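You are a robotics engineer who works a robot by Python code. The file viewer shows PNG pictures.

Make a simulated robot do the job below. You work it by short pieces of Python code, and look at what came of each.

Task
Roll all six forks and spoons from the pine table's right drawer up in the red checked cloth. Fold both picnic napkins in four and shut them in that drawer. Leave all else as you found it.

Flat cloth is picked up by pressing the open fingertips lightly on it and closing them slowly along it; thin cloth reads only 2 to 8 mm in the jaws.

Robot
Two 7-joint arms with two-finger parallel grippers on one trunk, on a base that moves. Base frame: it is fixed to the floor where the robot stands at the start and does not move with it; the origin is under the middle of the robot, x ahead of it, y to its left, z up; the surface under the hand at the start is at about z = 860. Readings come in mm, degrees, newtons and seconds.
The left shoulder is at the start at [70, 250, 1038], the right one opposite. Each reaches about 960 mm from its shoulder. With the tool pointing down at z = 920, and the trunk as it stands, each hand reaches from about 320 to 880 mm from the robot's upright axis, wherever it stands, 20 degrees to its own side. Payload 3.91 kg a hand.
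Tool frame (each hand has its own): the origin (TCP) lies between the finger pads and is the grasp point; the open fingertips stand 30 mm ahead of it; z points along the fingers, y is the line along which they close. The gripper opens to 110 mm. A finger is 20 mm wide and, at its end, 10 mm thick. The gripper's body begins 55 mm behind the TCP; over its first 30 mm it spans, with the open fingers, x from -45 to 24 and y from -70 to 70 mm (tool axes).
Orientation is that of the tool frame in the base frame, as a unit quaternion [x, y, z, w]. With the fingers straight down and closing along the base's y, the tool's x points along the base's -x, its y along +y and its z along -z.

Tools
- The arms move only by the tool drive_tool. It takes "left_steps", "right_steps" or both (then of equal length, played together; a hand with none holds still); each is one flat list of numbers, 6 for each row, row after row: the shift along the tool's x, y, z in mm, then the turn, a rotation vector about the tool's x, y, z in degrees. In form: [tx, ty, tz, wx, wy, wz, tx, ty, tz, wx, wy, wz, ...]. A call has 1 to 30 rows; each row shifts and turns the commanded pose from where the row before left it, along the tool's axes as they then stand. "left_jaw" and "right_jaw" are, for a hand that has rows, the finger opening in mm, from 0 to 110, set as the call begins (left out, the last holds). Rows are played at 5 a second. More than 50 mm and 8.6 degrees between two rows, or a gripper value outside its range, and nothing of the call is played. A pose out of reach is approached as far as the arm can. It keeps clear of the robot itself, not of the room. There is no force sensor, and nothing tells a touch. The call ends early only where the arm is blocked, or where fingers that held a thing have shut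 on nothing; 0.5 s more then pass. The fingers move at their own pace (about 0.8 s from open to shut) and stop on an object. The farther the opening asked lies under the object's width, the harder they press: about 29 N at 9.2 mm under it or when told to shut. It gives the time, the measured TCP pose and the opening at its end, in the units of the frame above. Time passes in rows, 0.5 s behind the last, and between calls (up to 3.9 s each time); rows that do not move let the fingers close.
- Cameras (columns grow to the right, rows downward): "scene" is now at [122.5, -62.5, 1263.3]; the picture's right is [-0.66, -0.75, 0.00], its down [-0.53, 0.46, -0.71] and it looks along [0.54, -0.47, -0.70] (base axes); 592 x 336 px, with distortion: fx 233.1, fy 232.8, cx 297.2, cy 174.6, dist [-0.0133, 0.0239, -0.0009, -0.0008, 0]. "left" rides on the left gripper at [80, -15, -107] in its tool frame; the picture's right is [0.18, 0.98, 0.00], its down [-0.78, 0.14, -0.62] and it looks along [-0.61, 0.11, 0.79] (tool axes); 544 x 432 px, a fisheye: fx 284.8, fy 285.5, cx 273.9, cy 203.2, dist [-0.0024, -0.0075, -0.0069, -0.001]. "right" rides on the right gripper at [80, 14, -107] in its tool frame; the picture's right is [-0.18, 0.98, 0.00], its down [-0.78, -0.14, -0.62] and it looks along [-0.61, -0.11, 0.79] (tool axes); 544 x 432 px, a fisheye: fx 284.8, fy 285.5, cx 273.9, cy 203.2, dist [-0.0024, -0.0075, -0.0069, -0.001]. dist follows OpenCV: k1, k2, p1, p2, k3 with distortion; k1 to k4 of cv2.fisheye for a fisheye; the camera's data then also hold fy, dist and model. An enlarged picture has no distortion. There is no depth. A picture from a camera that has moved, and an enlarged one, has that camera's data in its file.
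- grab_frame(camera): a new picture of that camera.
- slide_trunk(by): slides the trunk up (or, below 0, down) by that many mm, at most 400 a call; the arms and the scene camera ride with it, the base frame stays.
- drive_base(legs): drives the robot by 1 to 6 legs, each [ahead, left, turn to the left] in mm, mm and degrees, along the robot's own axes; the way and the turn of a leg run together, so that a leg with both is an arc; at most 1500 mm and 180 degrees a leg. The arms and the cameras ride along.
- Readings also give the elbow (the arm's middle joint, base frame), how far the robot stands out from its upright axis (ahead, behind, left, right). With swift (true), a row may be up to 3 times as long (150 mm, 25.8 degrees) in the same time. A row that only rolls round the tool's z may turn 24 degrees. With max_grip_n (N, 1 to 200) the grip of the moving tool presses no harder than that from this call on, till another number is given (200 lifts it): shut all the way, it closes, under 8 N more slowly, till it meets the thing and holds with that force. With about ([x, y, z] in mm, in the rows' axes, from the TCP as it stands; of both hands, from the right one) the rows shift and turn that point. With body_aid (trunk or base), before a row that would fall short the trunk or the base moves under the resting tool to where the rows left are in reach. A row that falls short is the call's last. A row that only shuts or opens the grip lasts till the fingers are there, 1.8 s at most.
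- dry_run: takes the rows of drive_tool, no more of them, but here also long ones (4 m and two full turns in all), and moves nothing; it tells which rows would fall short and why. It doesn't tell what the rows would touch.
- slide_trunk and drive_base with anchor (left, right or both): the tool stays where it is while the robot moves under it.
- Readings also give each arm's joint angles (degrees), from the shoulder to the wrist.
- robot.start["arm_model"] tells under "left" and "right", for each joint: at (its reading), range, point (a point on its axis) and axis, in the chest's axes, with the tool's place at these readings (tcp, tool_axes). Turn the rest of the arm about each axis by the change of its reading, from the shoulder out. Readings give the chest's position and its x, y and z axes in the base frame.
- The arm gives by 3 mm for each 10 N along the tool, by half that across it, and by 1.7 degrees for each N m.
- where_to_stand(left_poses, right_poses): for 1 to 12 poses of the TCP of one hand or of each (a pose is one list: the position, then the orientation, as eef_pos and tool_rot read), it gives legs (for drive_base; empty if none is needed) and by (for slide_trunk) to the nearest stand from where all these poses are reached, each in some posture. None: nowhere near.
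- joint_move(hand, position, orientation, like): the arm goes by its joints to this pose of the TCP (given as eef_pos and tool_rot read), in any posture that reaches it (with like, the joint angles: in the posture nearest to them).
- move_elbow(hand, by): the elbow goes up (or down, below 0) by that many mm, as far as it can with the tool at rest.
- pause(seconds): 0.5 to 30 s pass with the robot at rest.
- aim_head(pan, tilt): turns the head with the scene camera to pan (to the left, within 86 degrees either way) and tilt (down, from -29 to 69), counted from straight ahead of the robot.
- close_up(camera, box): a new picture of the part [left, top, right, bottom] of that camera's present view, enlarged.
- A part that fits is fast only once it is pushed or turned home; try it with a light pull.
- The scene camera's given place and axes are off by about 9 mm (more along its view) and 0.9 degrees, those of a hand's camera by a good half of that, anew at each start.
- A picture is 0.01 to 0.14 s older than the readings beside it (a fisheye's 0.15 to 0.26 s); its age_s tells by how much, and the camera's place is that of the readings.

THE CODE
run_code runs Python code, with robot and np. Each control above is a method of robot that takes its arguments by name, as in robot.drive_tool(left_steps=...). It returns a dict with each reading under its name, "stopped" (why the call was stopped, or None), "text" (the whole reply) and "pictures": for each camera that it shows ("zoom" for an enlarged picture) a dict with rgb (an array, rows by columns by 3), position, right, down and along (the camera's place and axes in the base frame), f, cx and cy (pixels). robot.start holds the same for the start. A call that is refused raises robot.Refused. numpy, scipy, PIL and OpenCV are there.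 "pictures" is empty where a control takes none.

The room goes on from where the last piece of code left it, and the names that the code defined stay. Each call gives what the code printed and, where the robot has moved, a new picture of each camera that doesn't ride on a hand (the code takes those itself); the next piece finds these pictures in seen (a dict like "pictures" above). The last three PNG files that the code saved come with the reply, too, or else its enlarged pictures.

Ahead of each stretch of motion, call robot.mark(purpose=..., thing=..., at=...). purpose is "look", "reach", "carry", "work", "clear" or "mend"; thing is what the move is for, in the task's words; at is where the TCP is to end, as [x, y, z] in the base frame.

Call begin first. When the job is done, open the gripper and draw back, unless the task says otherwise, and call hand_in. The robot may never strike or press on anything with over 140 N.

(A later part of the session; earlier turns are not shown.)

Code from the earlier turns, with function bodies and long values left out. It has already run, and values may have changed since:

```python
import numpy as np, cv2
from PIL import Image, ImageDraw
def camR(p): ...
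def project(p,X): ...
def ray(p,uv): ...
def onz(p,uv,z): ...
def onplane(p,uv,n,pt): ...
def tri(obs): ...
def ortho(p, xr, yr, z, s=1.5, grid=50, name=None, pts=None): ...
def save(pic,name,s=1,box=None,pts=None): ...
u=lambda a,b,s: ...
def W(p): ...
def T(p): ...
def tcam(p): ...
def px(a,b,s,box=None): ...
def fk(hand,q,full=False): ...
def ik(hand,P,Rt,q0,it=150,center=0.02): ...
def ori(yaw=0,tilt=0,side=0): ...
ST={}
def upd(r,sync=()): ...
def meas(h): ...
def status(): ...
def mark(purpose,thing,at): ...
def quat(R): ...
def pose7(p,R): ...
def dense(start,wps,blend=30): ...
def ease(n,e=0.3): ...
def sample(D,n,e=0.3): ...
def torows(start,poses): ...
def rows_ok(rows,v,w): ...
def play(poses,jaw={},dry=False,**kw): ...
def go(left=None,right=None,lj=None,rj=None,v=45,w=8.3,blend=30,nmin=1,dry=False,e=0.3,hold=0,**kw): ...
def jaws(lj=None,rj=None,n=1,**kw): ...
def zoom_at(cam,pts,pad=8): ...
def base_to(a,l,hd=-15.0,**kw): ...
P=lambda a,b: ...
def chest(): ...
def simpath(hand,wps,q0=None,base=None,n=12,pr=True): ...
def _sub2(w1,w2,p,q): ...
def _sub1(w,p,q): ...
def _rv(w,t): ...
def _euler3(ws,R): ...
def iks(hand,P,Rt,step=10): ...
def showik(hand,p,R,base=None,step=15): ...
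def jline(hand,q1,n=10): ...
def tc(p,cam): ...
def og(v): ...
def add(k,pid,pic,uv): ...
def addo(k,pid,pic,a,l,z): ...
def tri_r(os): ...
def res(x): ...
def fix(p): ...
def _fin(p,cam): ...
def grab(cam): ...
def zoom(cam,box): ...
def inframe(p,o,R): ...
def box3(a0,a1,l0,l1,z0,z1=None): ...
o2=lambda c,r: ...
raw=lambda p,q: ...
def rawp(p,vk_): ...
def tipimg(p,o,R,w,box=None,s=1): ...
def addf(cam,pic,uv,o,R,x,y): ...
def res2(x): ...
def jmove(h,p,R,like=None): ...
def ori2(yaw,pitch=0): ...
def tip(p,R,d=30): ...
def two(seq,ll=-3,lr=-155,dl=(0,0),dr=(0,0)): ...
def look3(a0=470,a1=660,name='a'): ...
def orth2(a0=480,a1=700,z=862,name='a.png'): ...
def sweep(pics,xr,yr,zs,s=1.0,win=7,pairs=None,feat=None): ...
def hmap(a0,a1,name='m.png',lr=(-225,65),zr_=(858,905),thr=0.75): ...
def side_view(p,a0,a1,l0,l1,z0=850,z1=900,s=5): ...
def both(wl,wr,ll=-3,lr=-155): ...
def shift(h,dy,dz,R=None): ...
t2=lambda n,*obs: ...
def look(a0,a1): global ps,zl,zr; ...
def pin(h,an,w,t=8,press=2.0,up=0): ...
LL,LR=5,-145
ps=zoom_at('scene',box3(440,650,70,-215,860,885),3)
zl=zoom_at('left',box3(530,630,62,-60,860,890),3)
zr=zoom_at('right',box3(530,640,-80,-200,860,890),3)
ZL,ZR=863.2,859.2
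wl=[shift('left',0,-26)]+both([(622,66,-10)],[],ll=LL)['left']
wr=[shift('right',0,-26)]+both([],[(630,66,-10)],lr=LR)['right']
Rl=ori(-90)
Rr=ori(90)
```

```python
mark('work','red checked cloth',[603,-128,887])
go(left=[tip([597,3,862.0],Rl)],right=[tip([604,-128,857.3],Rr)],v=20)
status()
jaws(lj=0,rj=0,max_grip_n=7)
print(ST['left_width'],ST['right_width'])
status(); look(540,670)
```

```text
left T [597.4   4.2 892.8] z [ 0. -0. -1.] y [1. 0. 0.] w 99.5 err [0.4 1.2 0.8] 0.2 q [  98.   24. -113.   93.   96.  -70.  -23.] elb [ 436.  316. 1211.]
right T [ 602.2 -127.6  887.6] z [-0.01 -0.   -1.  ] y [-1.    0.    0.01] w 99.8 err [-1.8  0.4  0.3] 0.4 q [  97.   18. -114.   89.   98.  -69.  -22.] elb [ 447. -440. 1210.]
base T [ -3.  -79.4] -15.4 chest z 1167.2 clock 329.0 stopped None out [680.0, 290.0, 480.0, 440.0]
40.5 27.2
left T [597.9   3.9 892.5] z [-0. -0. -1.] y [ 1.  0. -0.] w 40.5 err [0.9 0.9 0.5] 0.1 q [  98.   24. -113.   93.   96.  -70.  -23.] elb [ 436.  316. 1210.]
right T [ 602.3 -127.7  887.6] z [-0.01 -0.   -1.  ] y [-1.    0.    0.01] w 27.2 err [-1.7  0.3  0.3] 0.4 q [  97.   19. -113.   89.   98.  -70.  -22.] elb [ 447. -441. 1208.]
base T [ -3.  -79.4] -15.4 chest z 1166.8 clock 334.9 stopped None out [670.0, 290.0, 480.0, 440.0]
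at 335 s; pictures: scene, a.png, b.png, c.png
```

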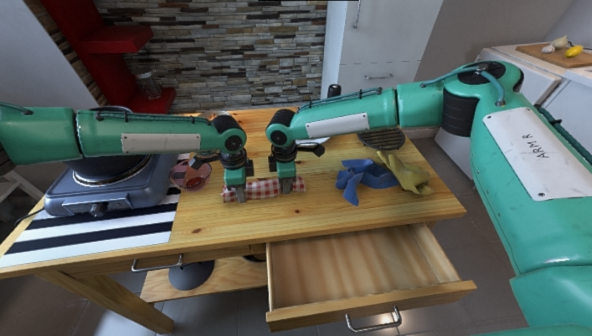

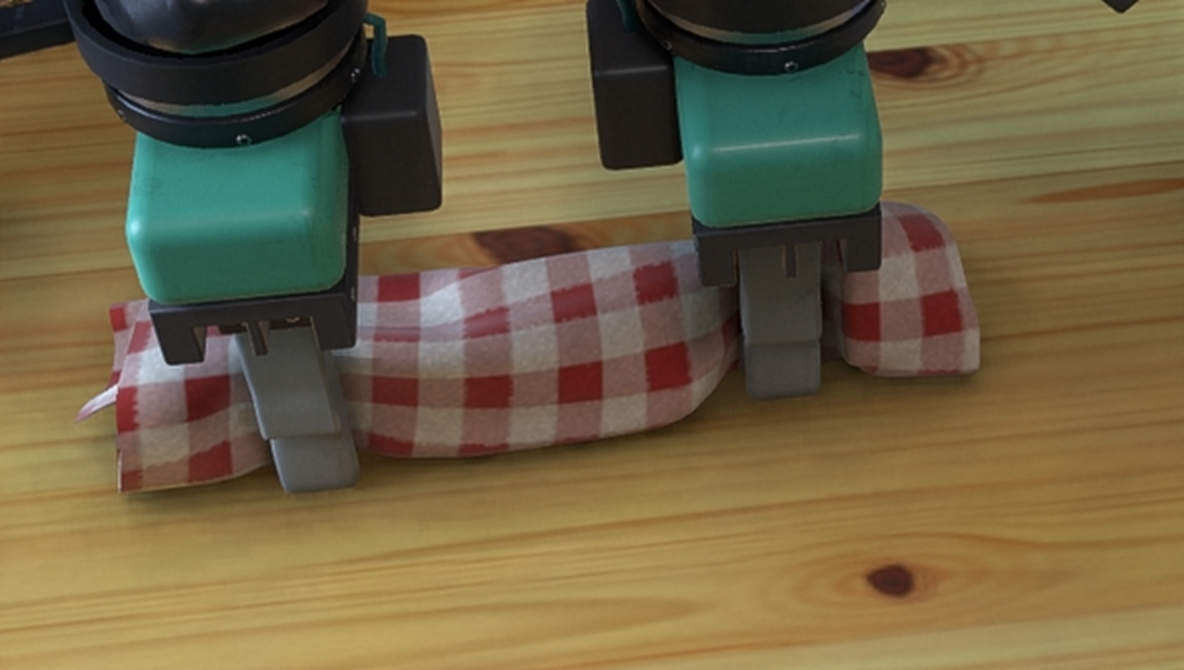

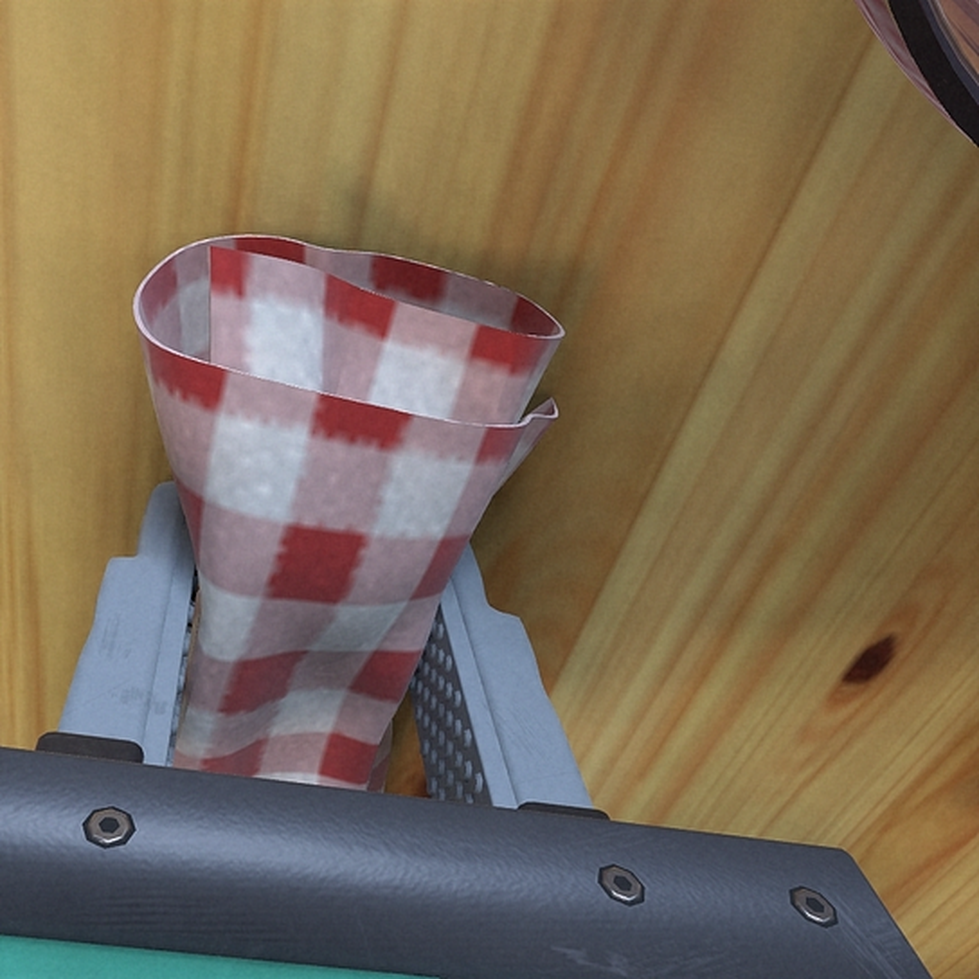

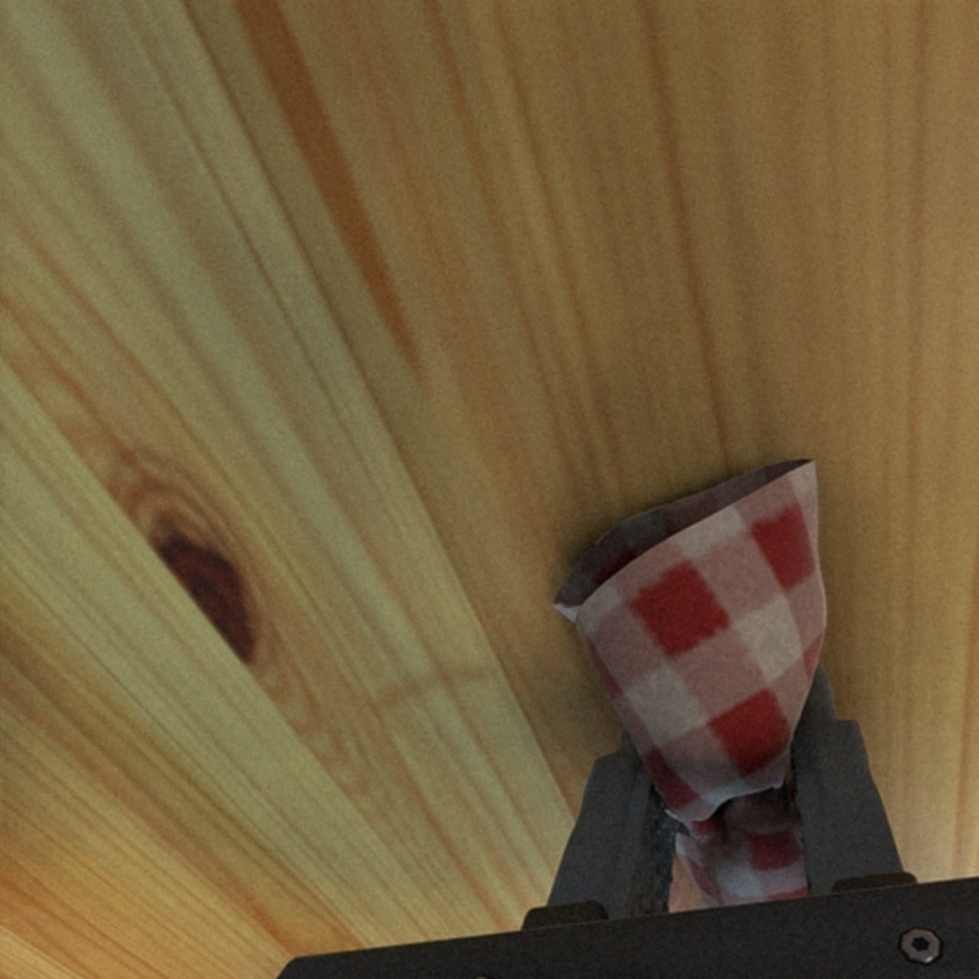

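```python
mark('clear','red checked cloth',[620,-128,965])
go(left=[tip([597,3,864],Rl)],right=[tip([604,-128,859.5],Rr)],lj=66,rj=60,v=20,hold=1,max_grip_n=200)
go(left=[tip([598,3,915],Rl),tip([615,20,945],Rl)],right=[tip([604,-128,912],Rr),tip([625,-128,942],Rr)],v=25,blend=12)
status(); look(545,660)
Image.fromarray(np.hstack([ortho(zoom_at('left',box3(545,675,70,-70,860,890),3),(540,680),(-70,75),872,3.9,grid=10),ortho(zoom_at('right',box3(545,675,-70,-215,860,890),3),(540,680),(-215,-70),872,3.9,grid=10)])).save('b.png')
Image.fromarray(np.hstack([zl['rgb'],zr['rgb']])).save('c.png')
```

```text
left T [615.6  20.8 974.8] z [-0. -0. -1.] y [ 1.  0. -0.] w 66.6 err [ 0.6  0.8 -0.2] 0.3 q [ 104.   27. -109.   92.  102.  -77.  -28.] elb [ 424.  331. 1247.]
right T [ 623.3 -128.1  971.4] z [ 0. -0. -1.] y [-1.  0. -0.] w 60.2 err [-1.7 -0.1 -0.6] 0.2 q [ 104.   19. -110.   86.  104.  -76.  -26.] elb [ 440. -441. 1250.]
base T [ -3.  -79.4] -15.4 chest z 1166.2 clock 337.2 stopped None out [690.0, 290.0, 490.0, 440.0]
at 337 s; pictures: scene, a.png, b.png, c.png
```

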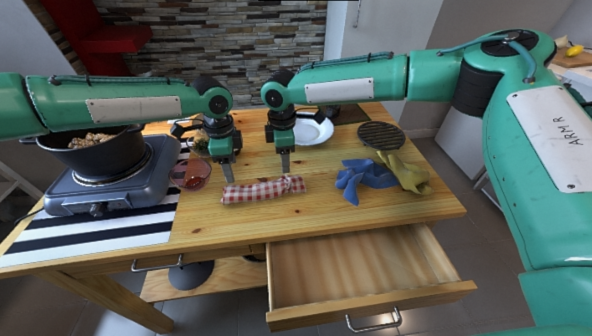

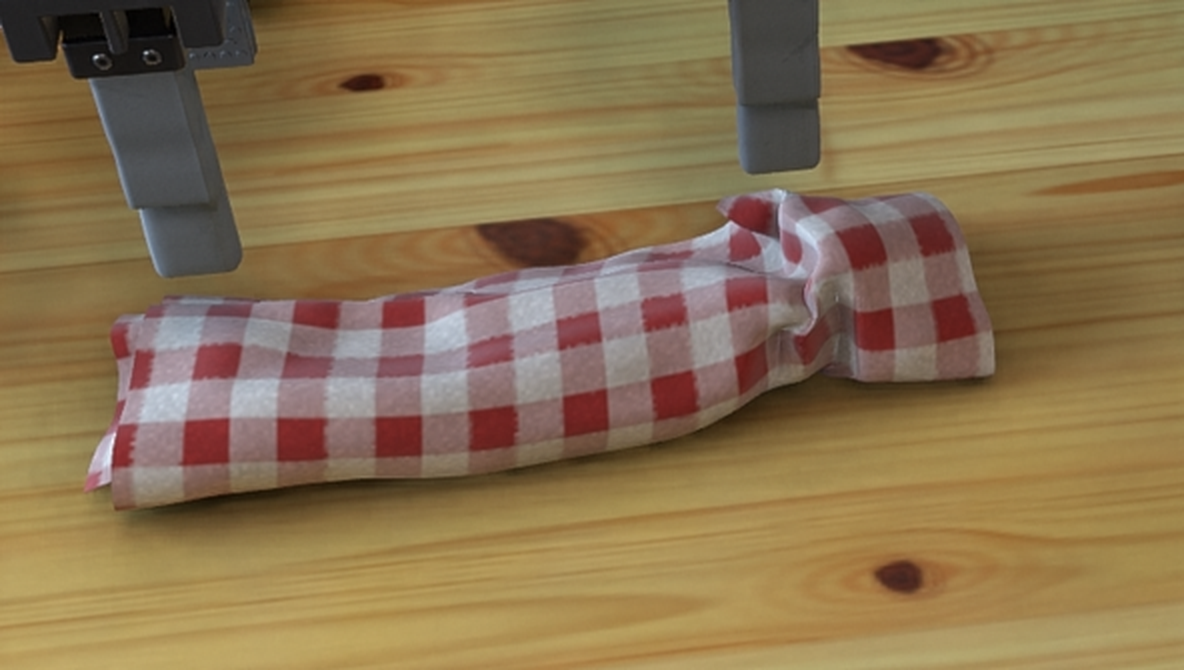

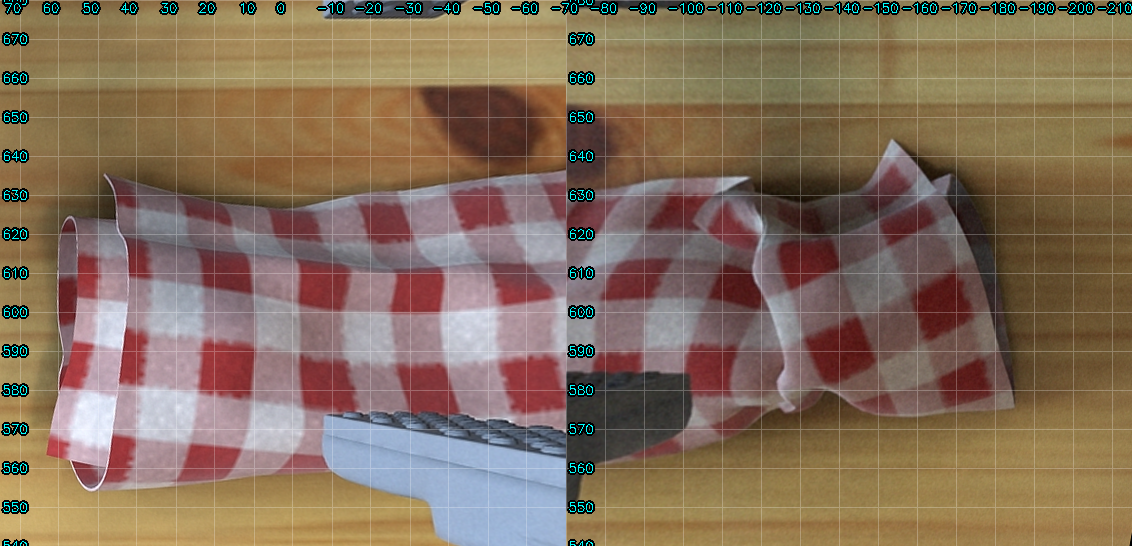

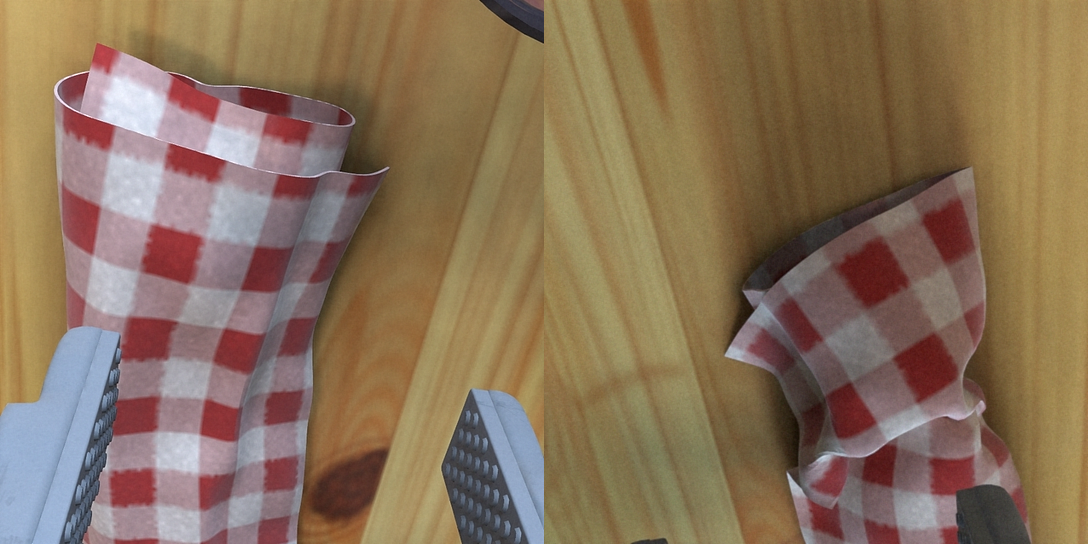

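```python
zl=zoom_at('left',box3(590,660,55,-60,860,880),3); zr=zoom_at('right',box3(590,660,-100,-190,860,890),3)
save(zl,'a.png',1.8); save(zr,'b.png',1.8)
Image.fromarray(np.hstack([ortho(zoom_at('left',box3(545,675,70,-70,860,890),3),(560,670),(-70,75),860,3.9,grid=10),ortho(zoom_at('right',box3(545,675,-70,-215,860,890),3),(560,670),(-215,-70),860,3.9,grid=10)])).save('c.png')
print(zl['position'],zr['position'])
```

```text
[ 594.507265    106.49509758 1085.98766468] [ 608.13185085 -204.56784849 1070.65125106]
at 337 s; pictures: a.png, b.png, c.png
```

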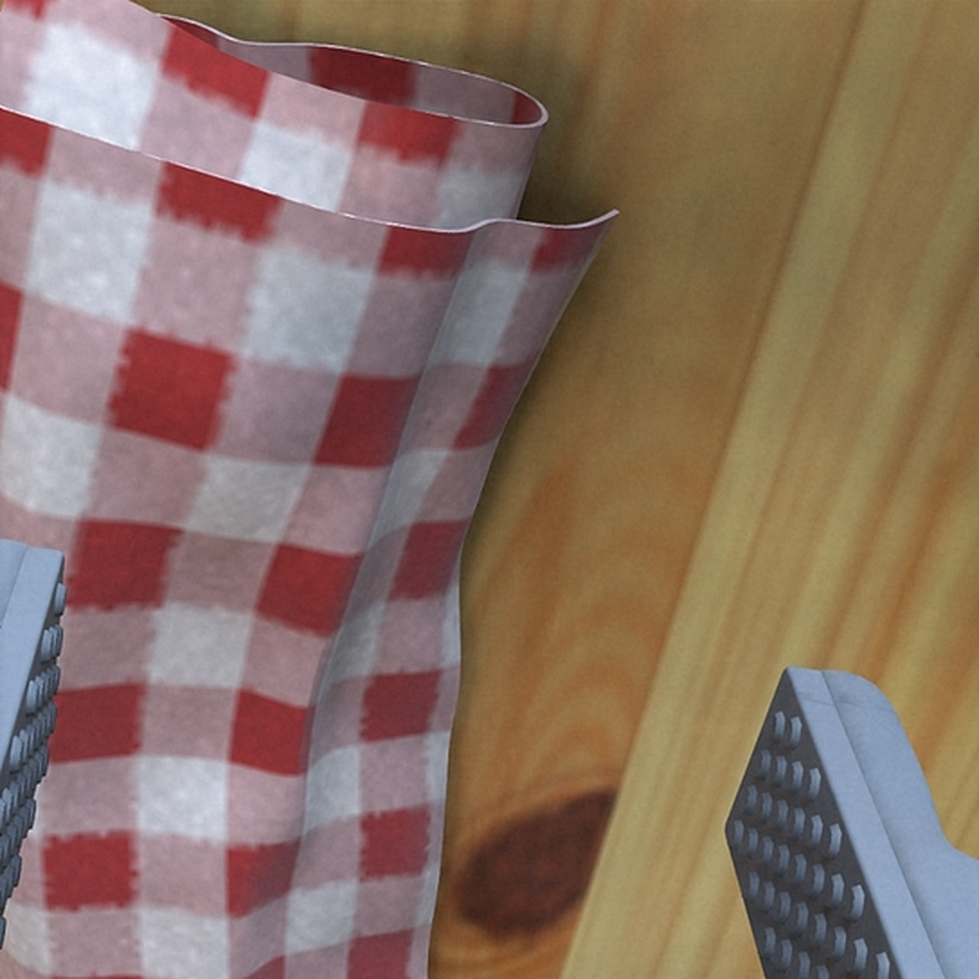

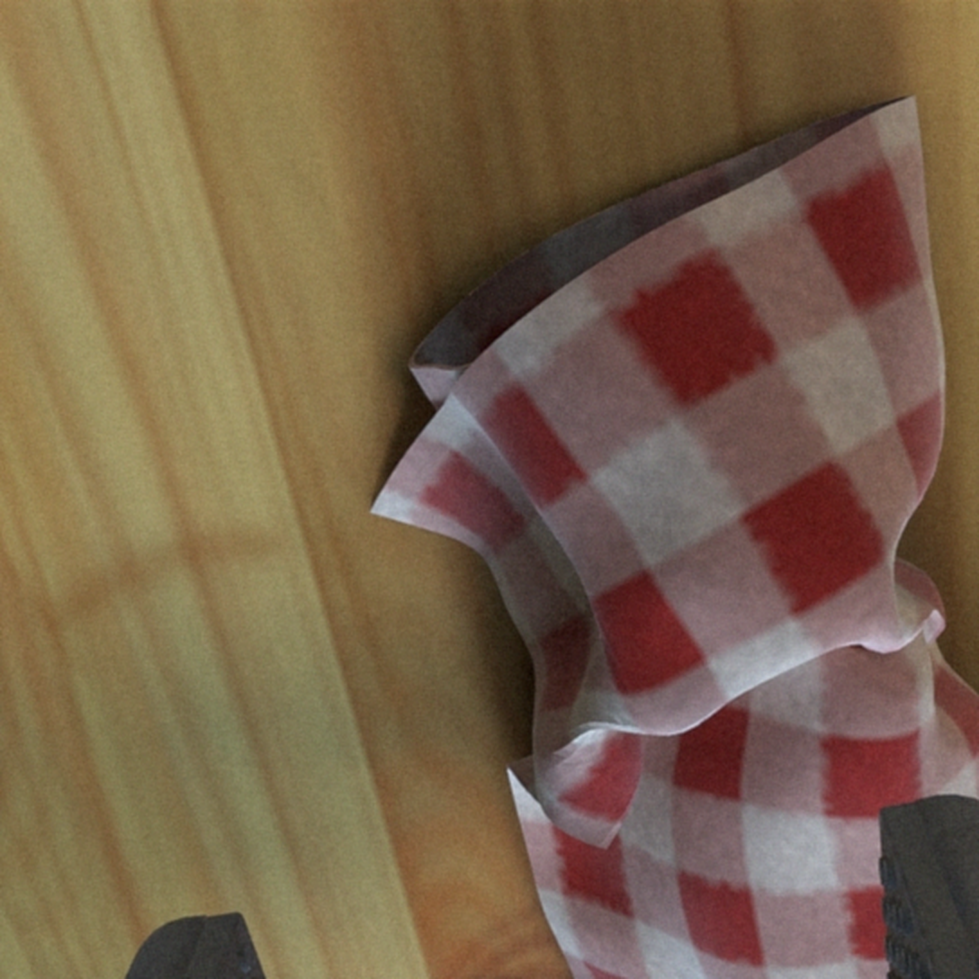

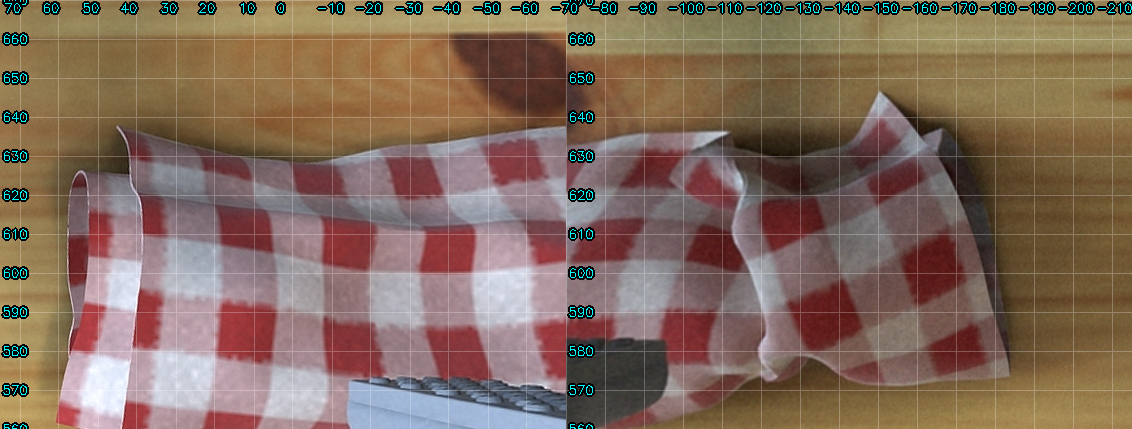

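```python
mark('reach','red checked cloth',[585,-151,888])
Rl=ori(-90,-1.5); Rr=ori(90,-1.5)
go(left=[tip([571,24,910],Rl),tip([570.5,24,862.2],Rl)],right=[tip([585,-151,908],Rr),tip([585,-151,857.3],Rr)],lj=105,rj=105,v=25,blend=12)
status()
zl=zoom_at('left',box3(590,660,65,-20,860,880),3); zr=zoom_at('right',box3(590,660,-110,-190,860,890),3)
save(zl,'a.png',1.8); save(zr,'b.png',1.8)
```

```text
left T [571.8  24.2 894.3] z [-0.02 -0.   -1.  ] y [ 1.    0.   -0.02] w 105.6 err [0.5 0.2 2.1] 0.6 q [  99.   28. -114.   99.   96.  -69.  -22.] elb [ 426.  340. 1216.]
right T [ 583.6 -150.8  889.4] z [-0.02  0.   -1.  ] y [-1.   -0.    0.02] w 104.6 err [-2.2  0.2  2.1] 0.3 q [  98.   22. -114.   94.   98.  -69.  -22.] elb [ 439. -466. 1212.]
base T [ -3.  -79.4] -15.4 chest z 1166.5 clock 338.7 stopped None out [660.0, 290.0, 500.0, 470.0]
at 339 s; pictures: scene, a.png, b.png
```

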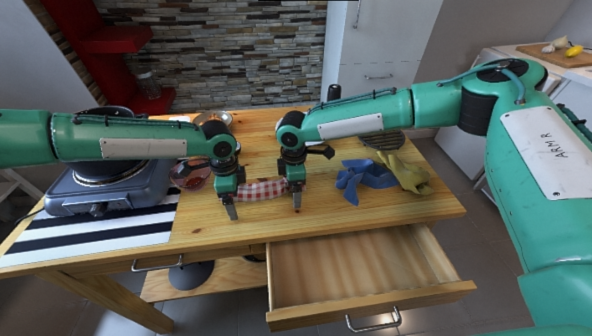

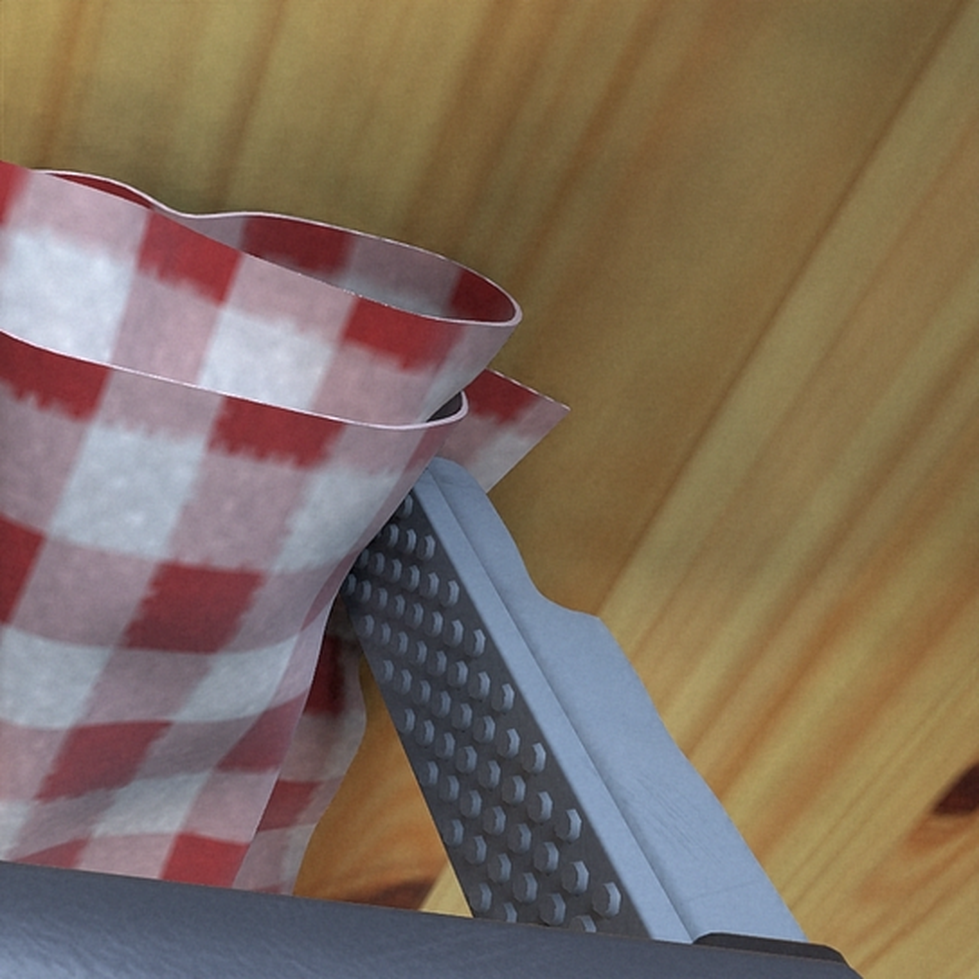

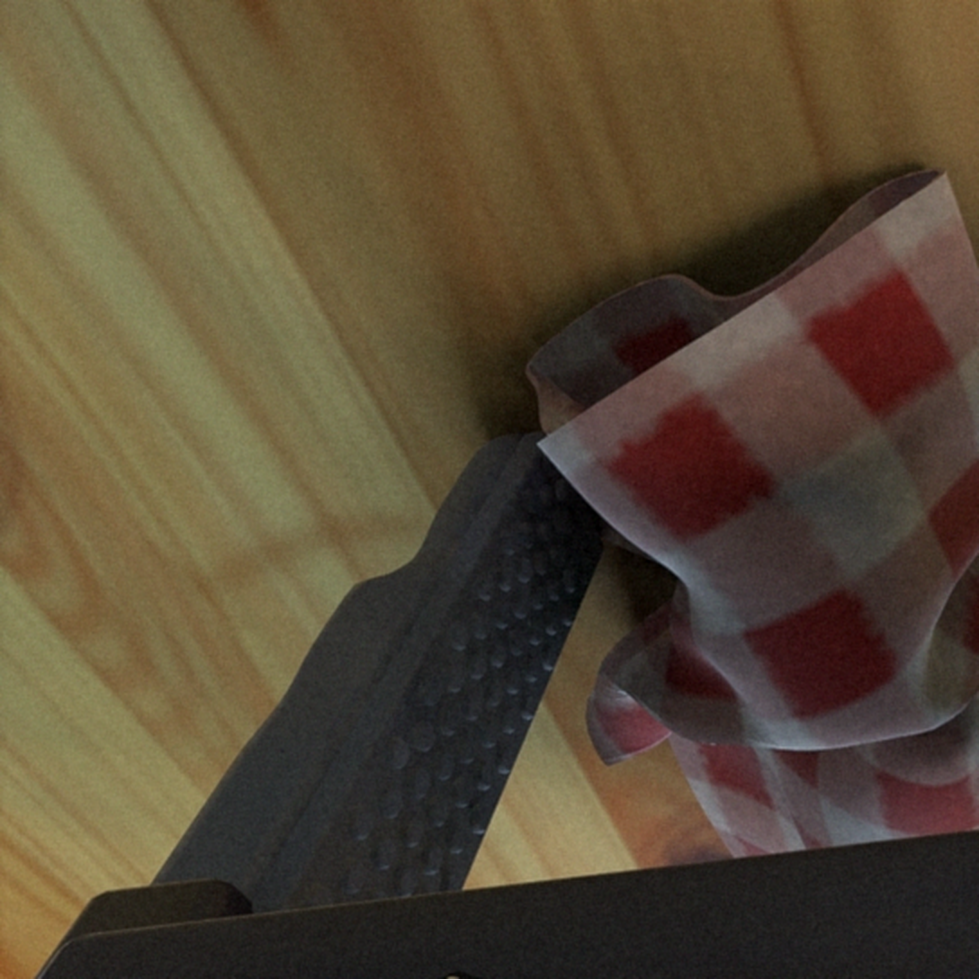

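```python
mark('mend','red checked cloth',[574,-95,888])
go(right=[tip([592,-151,864],Rr),tip([592,-151,908],Rr),tip([574,-95,908],Rr),tip([574,-95,857.3],Rr)],v=25,blend=8)
status()
zr=zoom_at('right',box3(590,660,-70,-180,860,890),3); save(zr,'b.png',1.8)
zl=zoom_at('left',box3(600,660,30,-110,860,880),3); save(zl,'a.png',1.8)
```

```text
left T [572.1  24.4 894.2] z [-0.01 -0.   -1.  ] y [ 1.    0.   -0.01] w 105.4 err [0.8 0.4 2. ] 0.7 q [  99.   28. -114.   99.   96.  -69.  -22.] elb [ 426.  340. 1216.]
right T [572.9 -94.2 889.3] z [-0.02  0.   -1.  ] y [-1.    0.    0.02] w 104.3 err [-1.9  0.8  2. ] 0.4 q [  98.   16. -113.   91.   98.  -70.  -17.] elb [ 452. -420. 1210.]
base T [ -3.  -79.4] -15.4 chest z 1166.7 clock 340.9 stopped None out [650.0, 290.0, 500.0, 420.0]
at 341 s; pictures: scene, b.png, a.png
```

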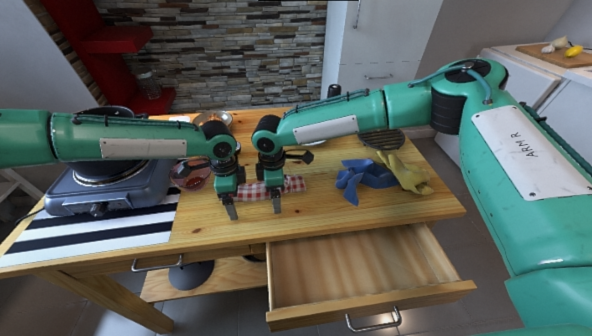

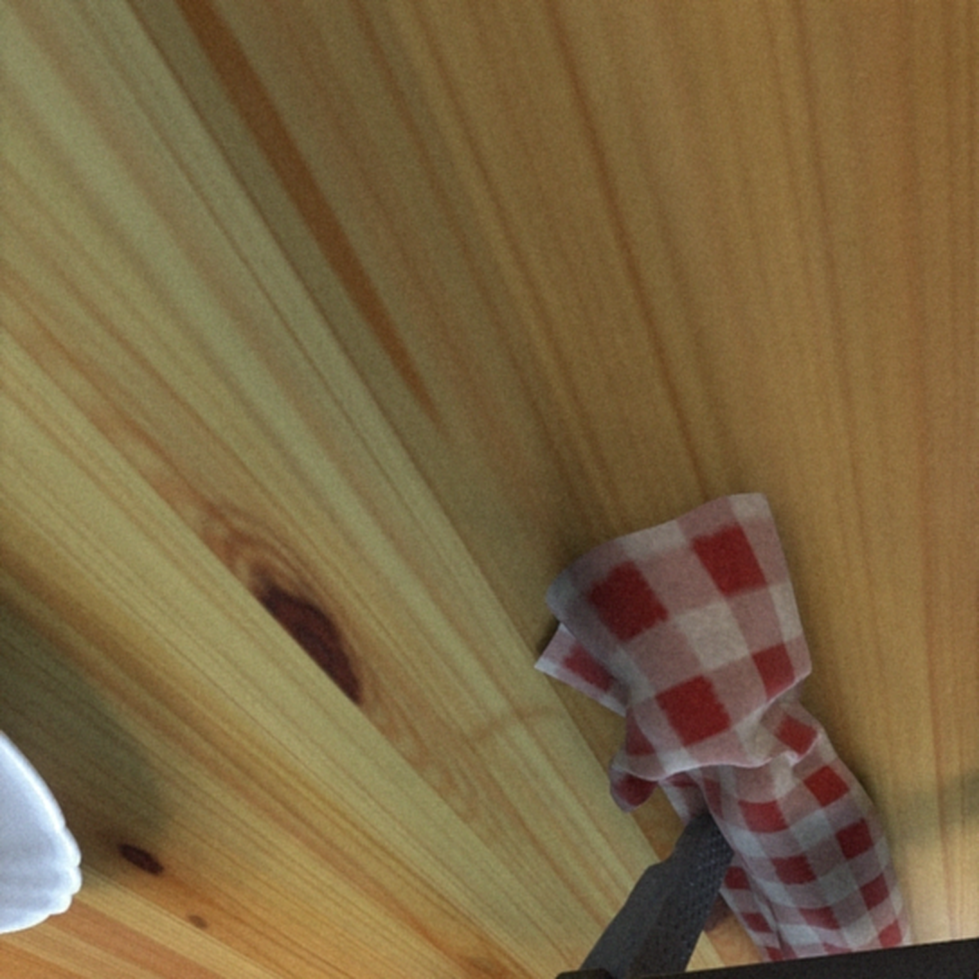

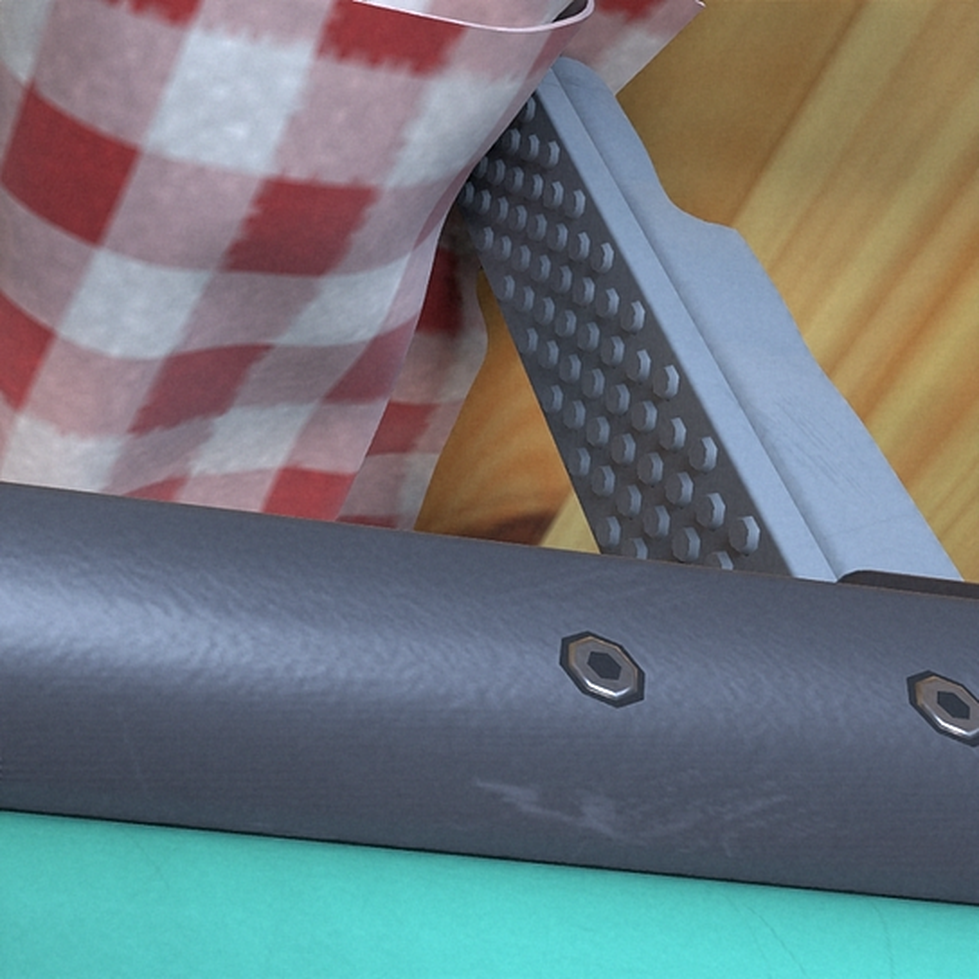

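```python
mark('work','red checked cloth',[599,-97,888])
go(left=[tip([596,24,862.2],Rl)],right=[tip([599,-97,857.3],Rr)],v=7)
status(); look(545,680)
```

```text
left T [597.8  24.5 894.5] z [-0.02 -0.   -1.  ] y [ 1.    0.   -0.02] w 105.3 err [1.1 0.5 2.3] 0.6 q [  98.   26. -113.   94.   97.  -70.  -26.] elb [ 430.  332. 1210.]
right T [597.7 -96.6 889.3] z [-0.02  0.   -1.  ] y [-1.    0.    0.02] w 104.3 err [-2.1  0.4  2. ] 0.4 q [  97.   15. -113.   87.  100.  -70.  -21.] elb [ 454. -415. 1208.]
base T [ -3.  -79.4] -15.4 chest z 1166.1 clock 342.3 stopped None out [670.0, 290.0, 490.0, 410.0]
at 342 s; pictures: scene, a.png, b.png, c.png
```

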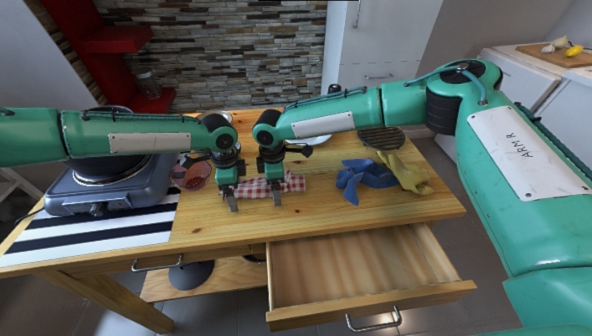

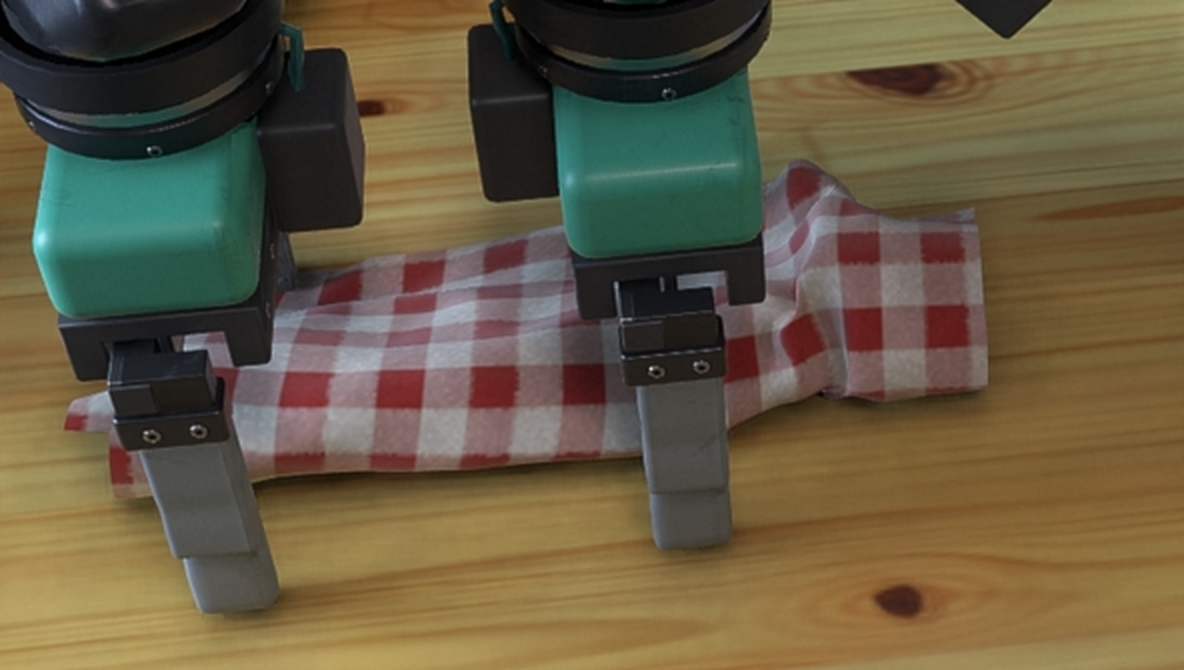

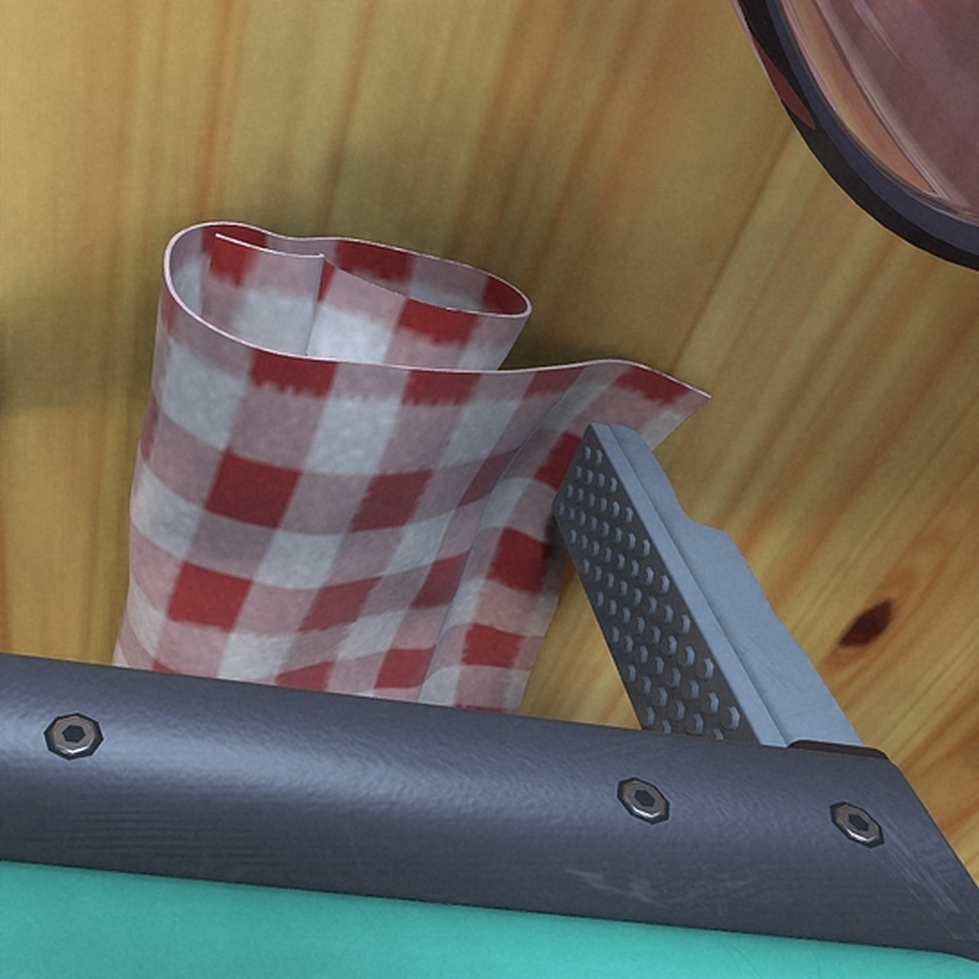

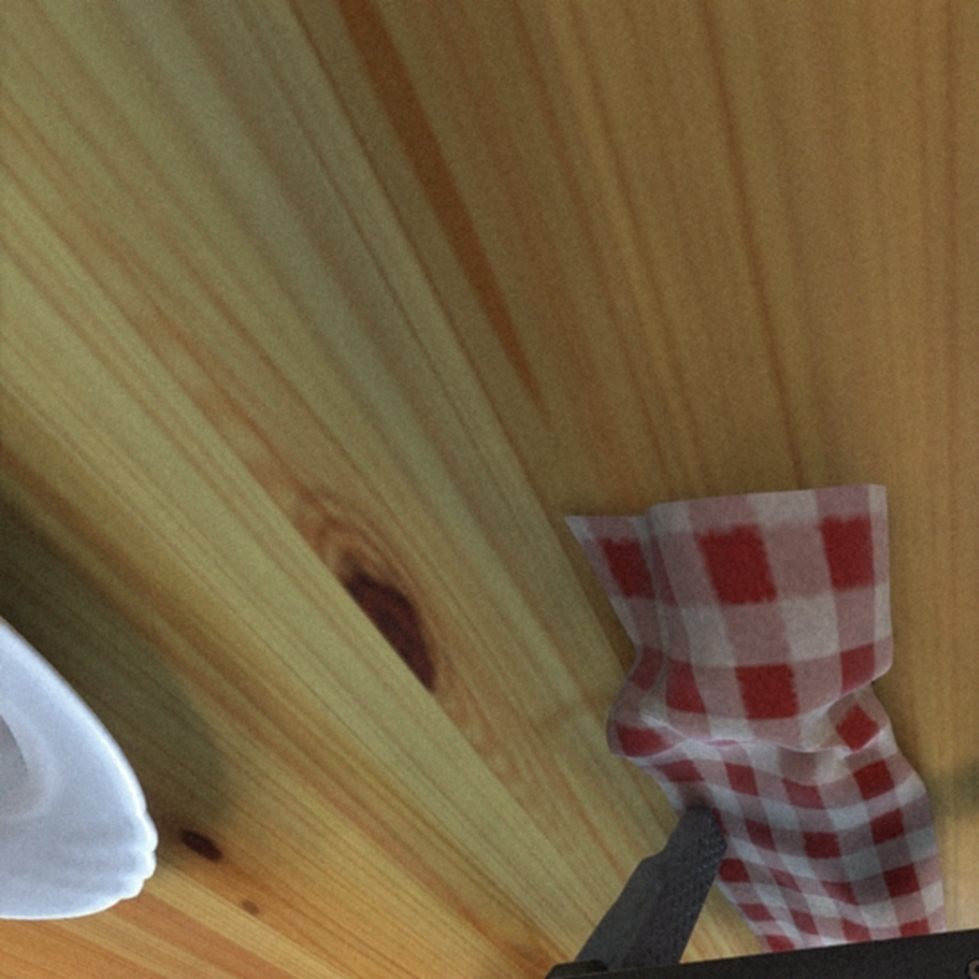

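```python
def outline():
    print('innerL far',onz(zl,px(531,308,1.8),872).round(),'nearL',onz(zl,px(165,260,1.8),880).round())
outline()
for uv in [(130,497),(300,474),(500,464),(620,456),(780,405),(900,400),(985,388)]: print('near',onz(ps,px(*uv,2),865).round())
go(left=[tip([614,24,862.2],Rl)],right=[tip([617,-99,857.3],Rr)],v=7)
status(); look(545,690)
```

```text
innerL far [628.  57. 872.] nearL [571.  58. 880.]
near [573.  53. 865.]
near [575.   8. 865.]
near [571. -46. 865.]
near [569. -79. 865.]
near [ 581. -125.  865.]
near [ 579. -159.  865.]
near [ 580. -183.  865.]
left T [615.6  25.  894.4] z [-0.02 -0.   -1.  ] y [ 1.    0.   -0.02] w 105.3 err [0.8 1.  2.2] 0.6 q [  97.   26. -112.   90.   98.  -71.  -28.] elb [ 432.  325. 1206.]
right T [615.3 -98.4 889.4] z [-0.02  0.   -1.  ] y [-1.   -0.    0.02] w 104.3 err [-2.5  0.6  2.1] 0.4 q [  96.   14. -112.   83.  100.  -71.  -24.] elb [ 456. -410. 1203.]
base T [ -3.  -79.4] -15.4 chest z 1166.2 clock 343.6 stopped None out [690.0, 290.0, 490.0, 410.0]
at 344 s; pictures: scene, a.png, b.png, c.png
```

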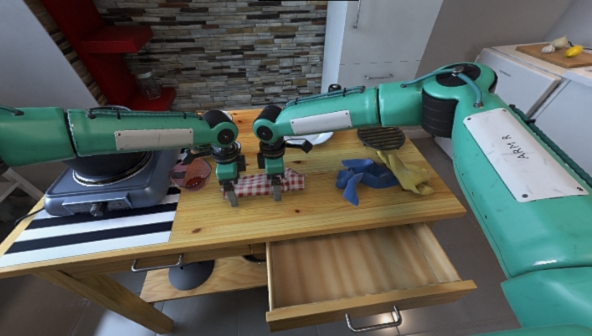

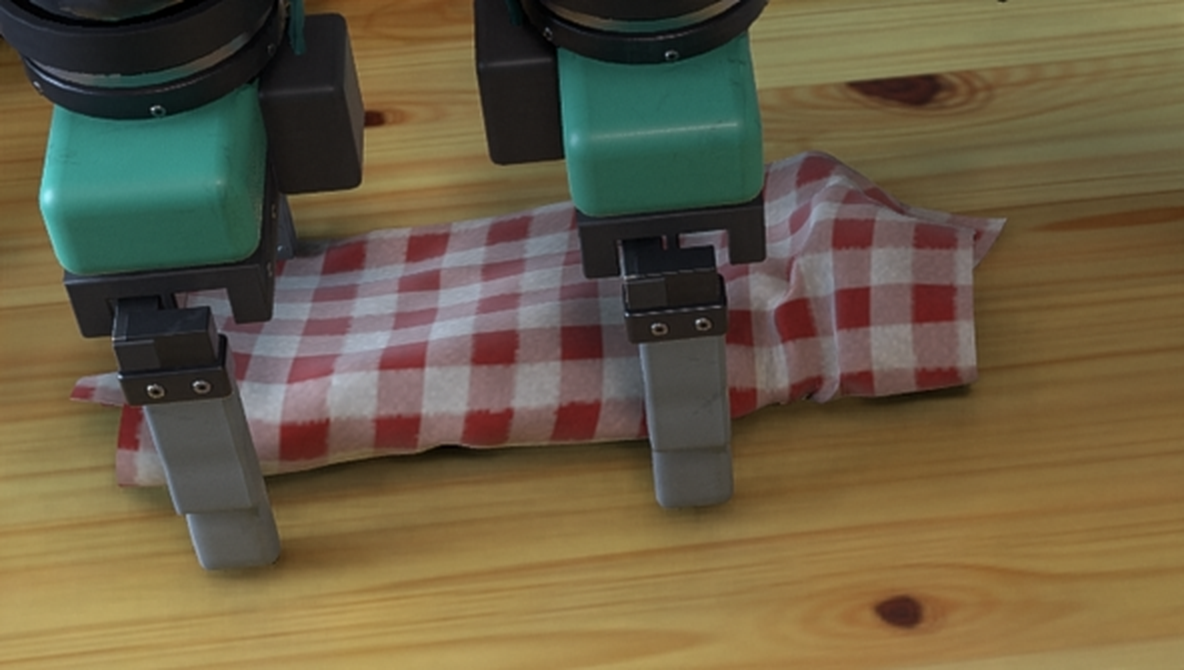

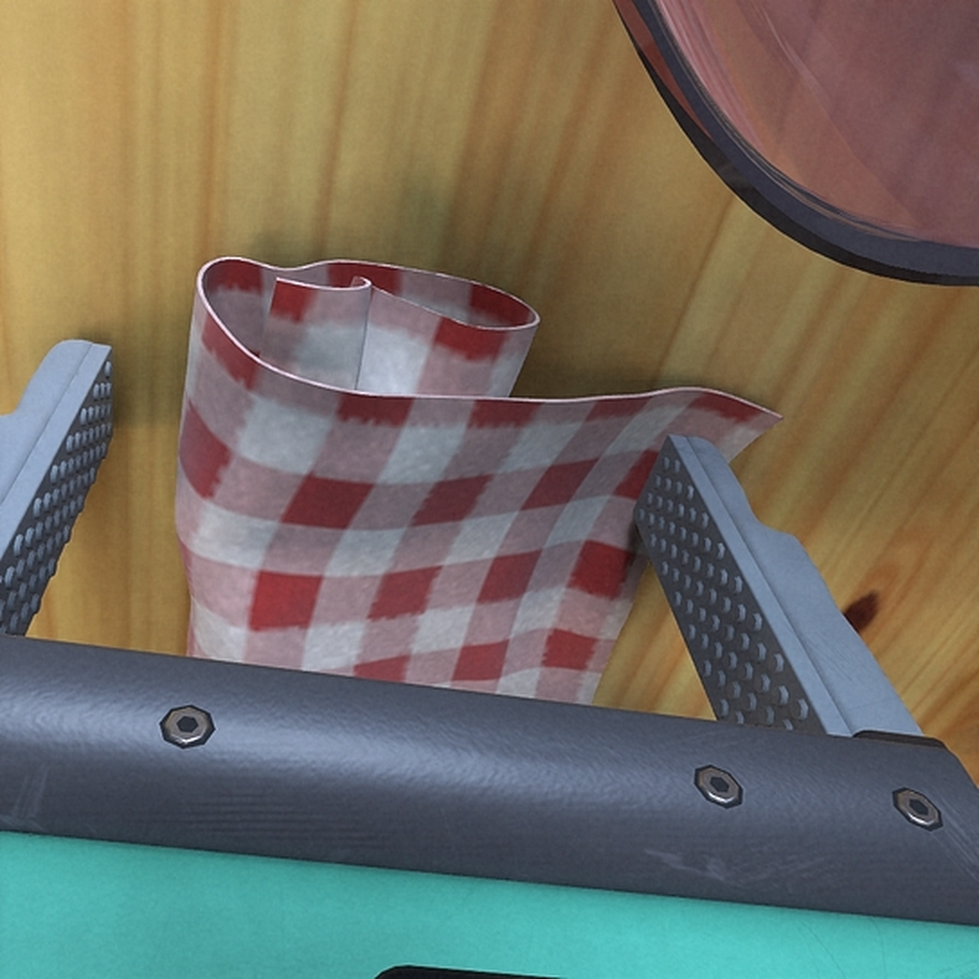

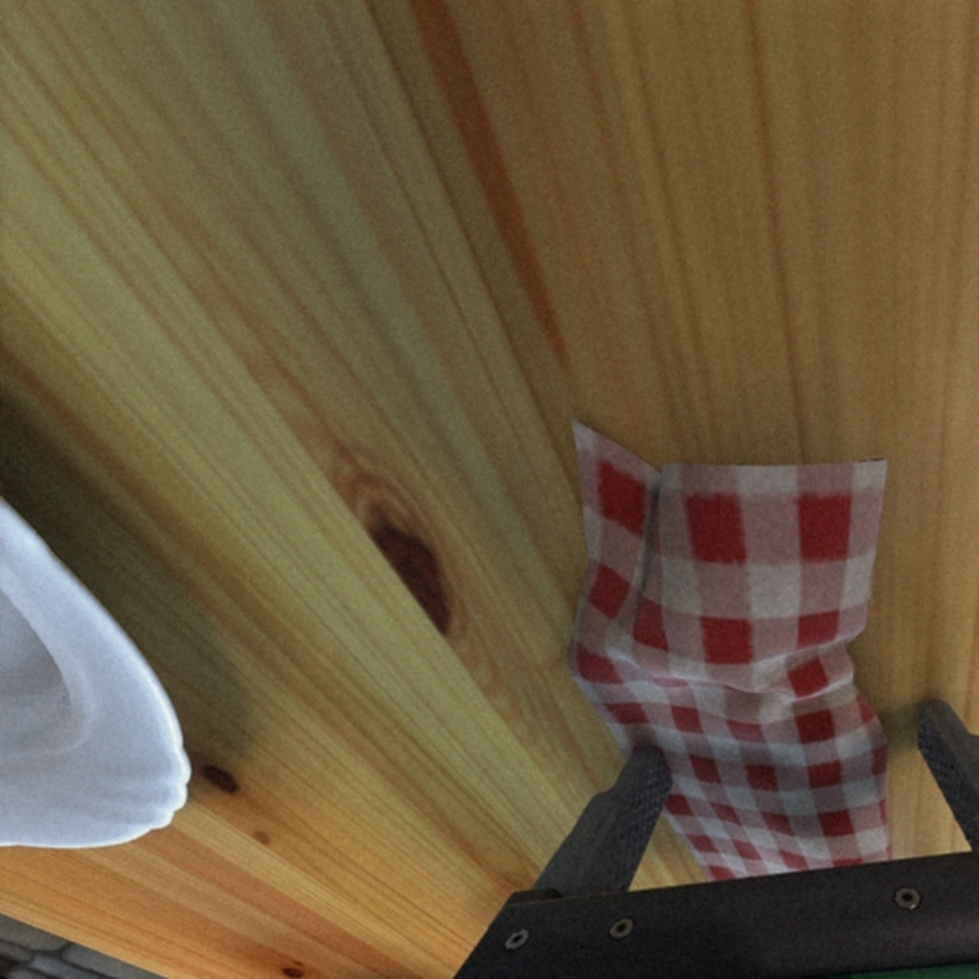

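```python
pn=zoom_at('scene',box3(490,760,-260,-610,860,900),3); save(pn,'a.png',2)
Image.fromarray(ortho(pn,(470,780),(-630,-250),866,3,grid=50)).save('b.png')
pa=grab('scene'); Image.fromarray(ortho(pa,(420,900),(-640,260),860,1.3,grid=50)).save('c.png')
```

```text
at 344 s; pictures: a.png, b.png, c.png
```

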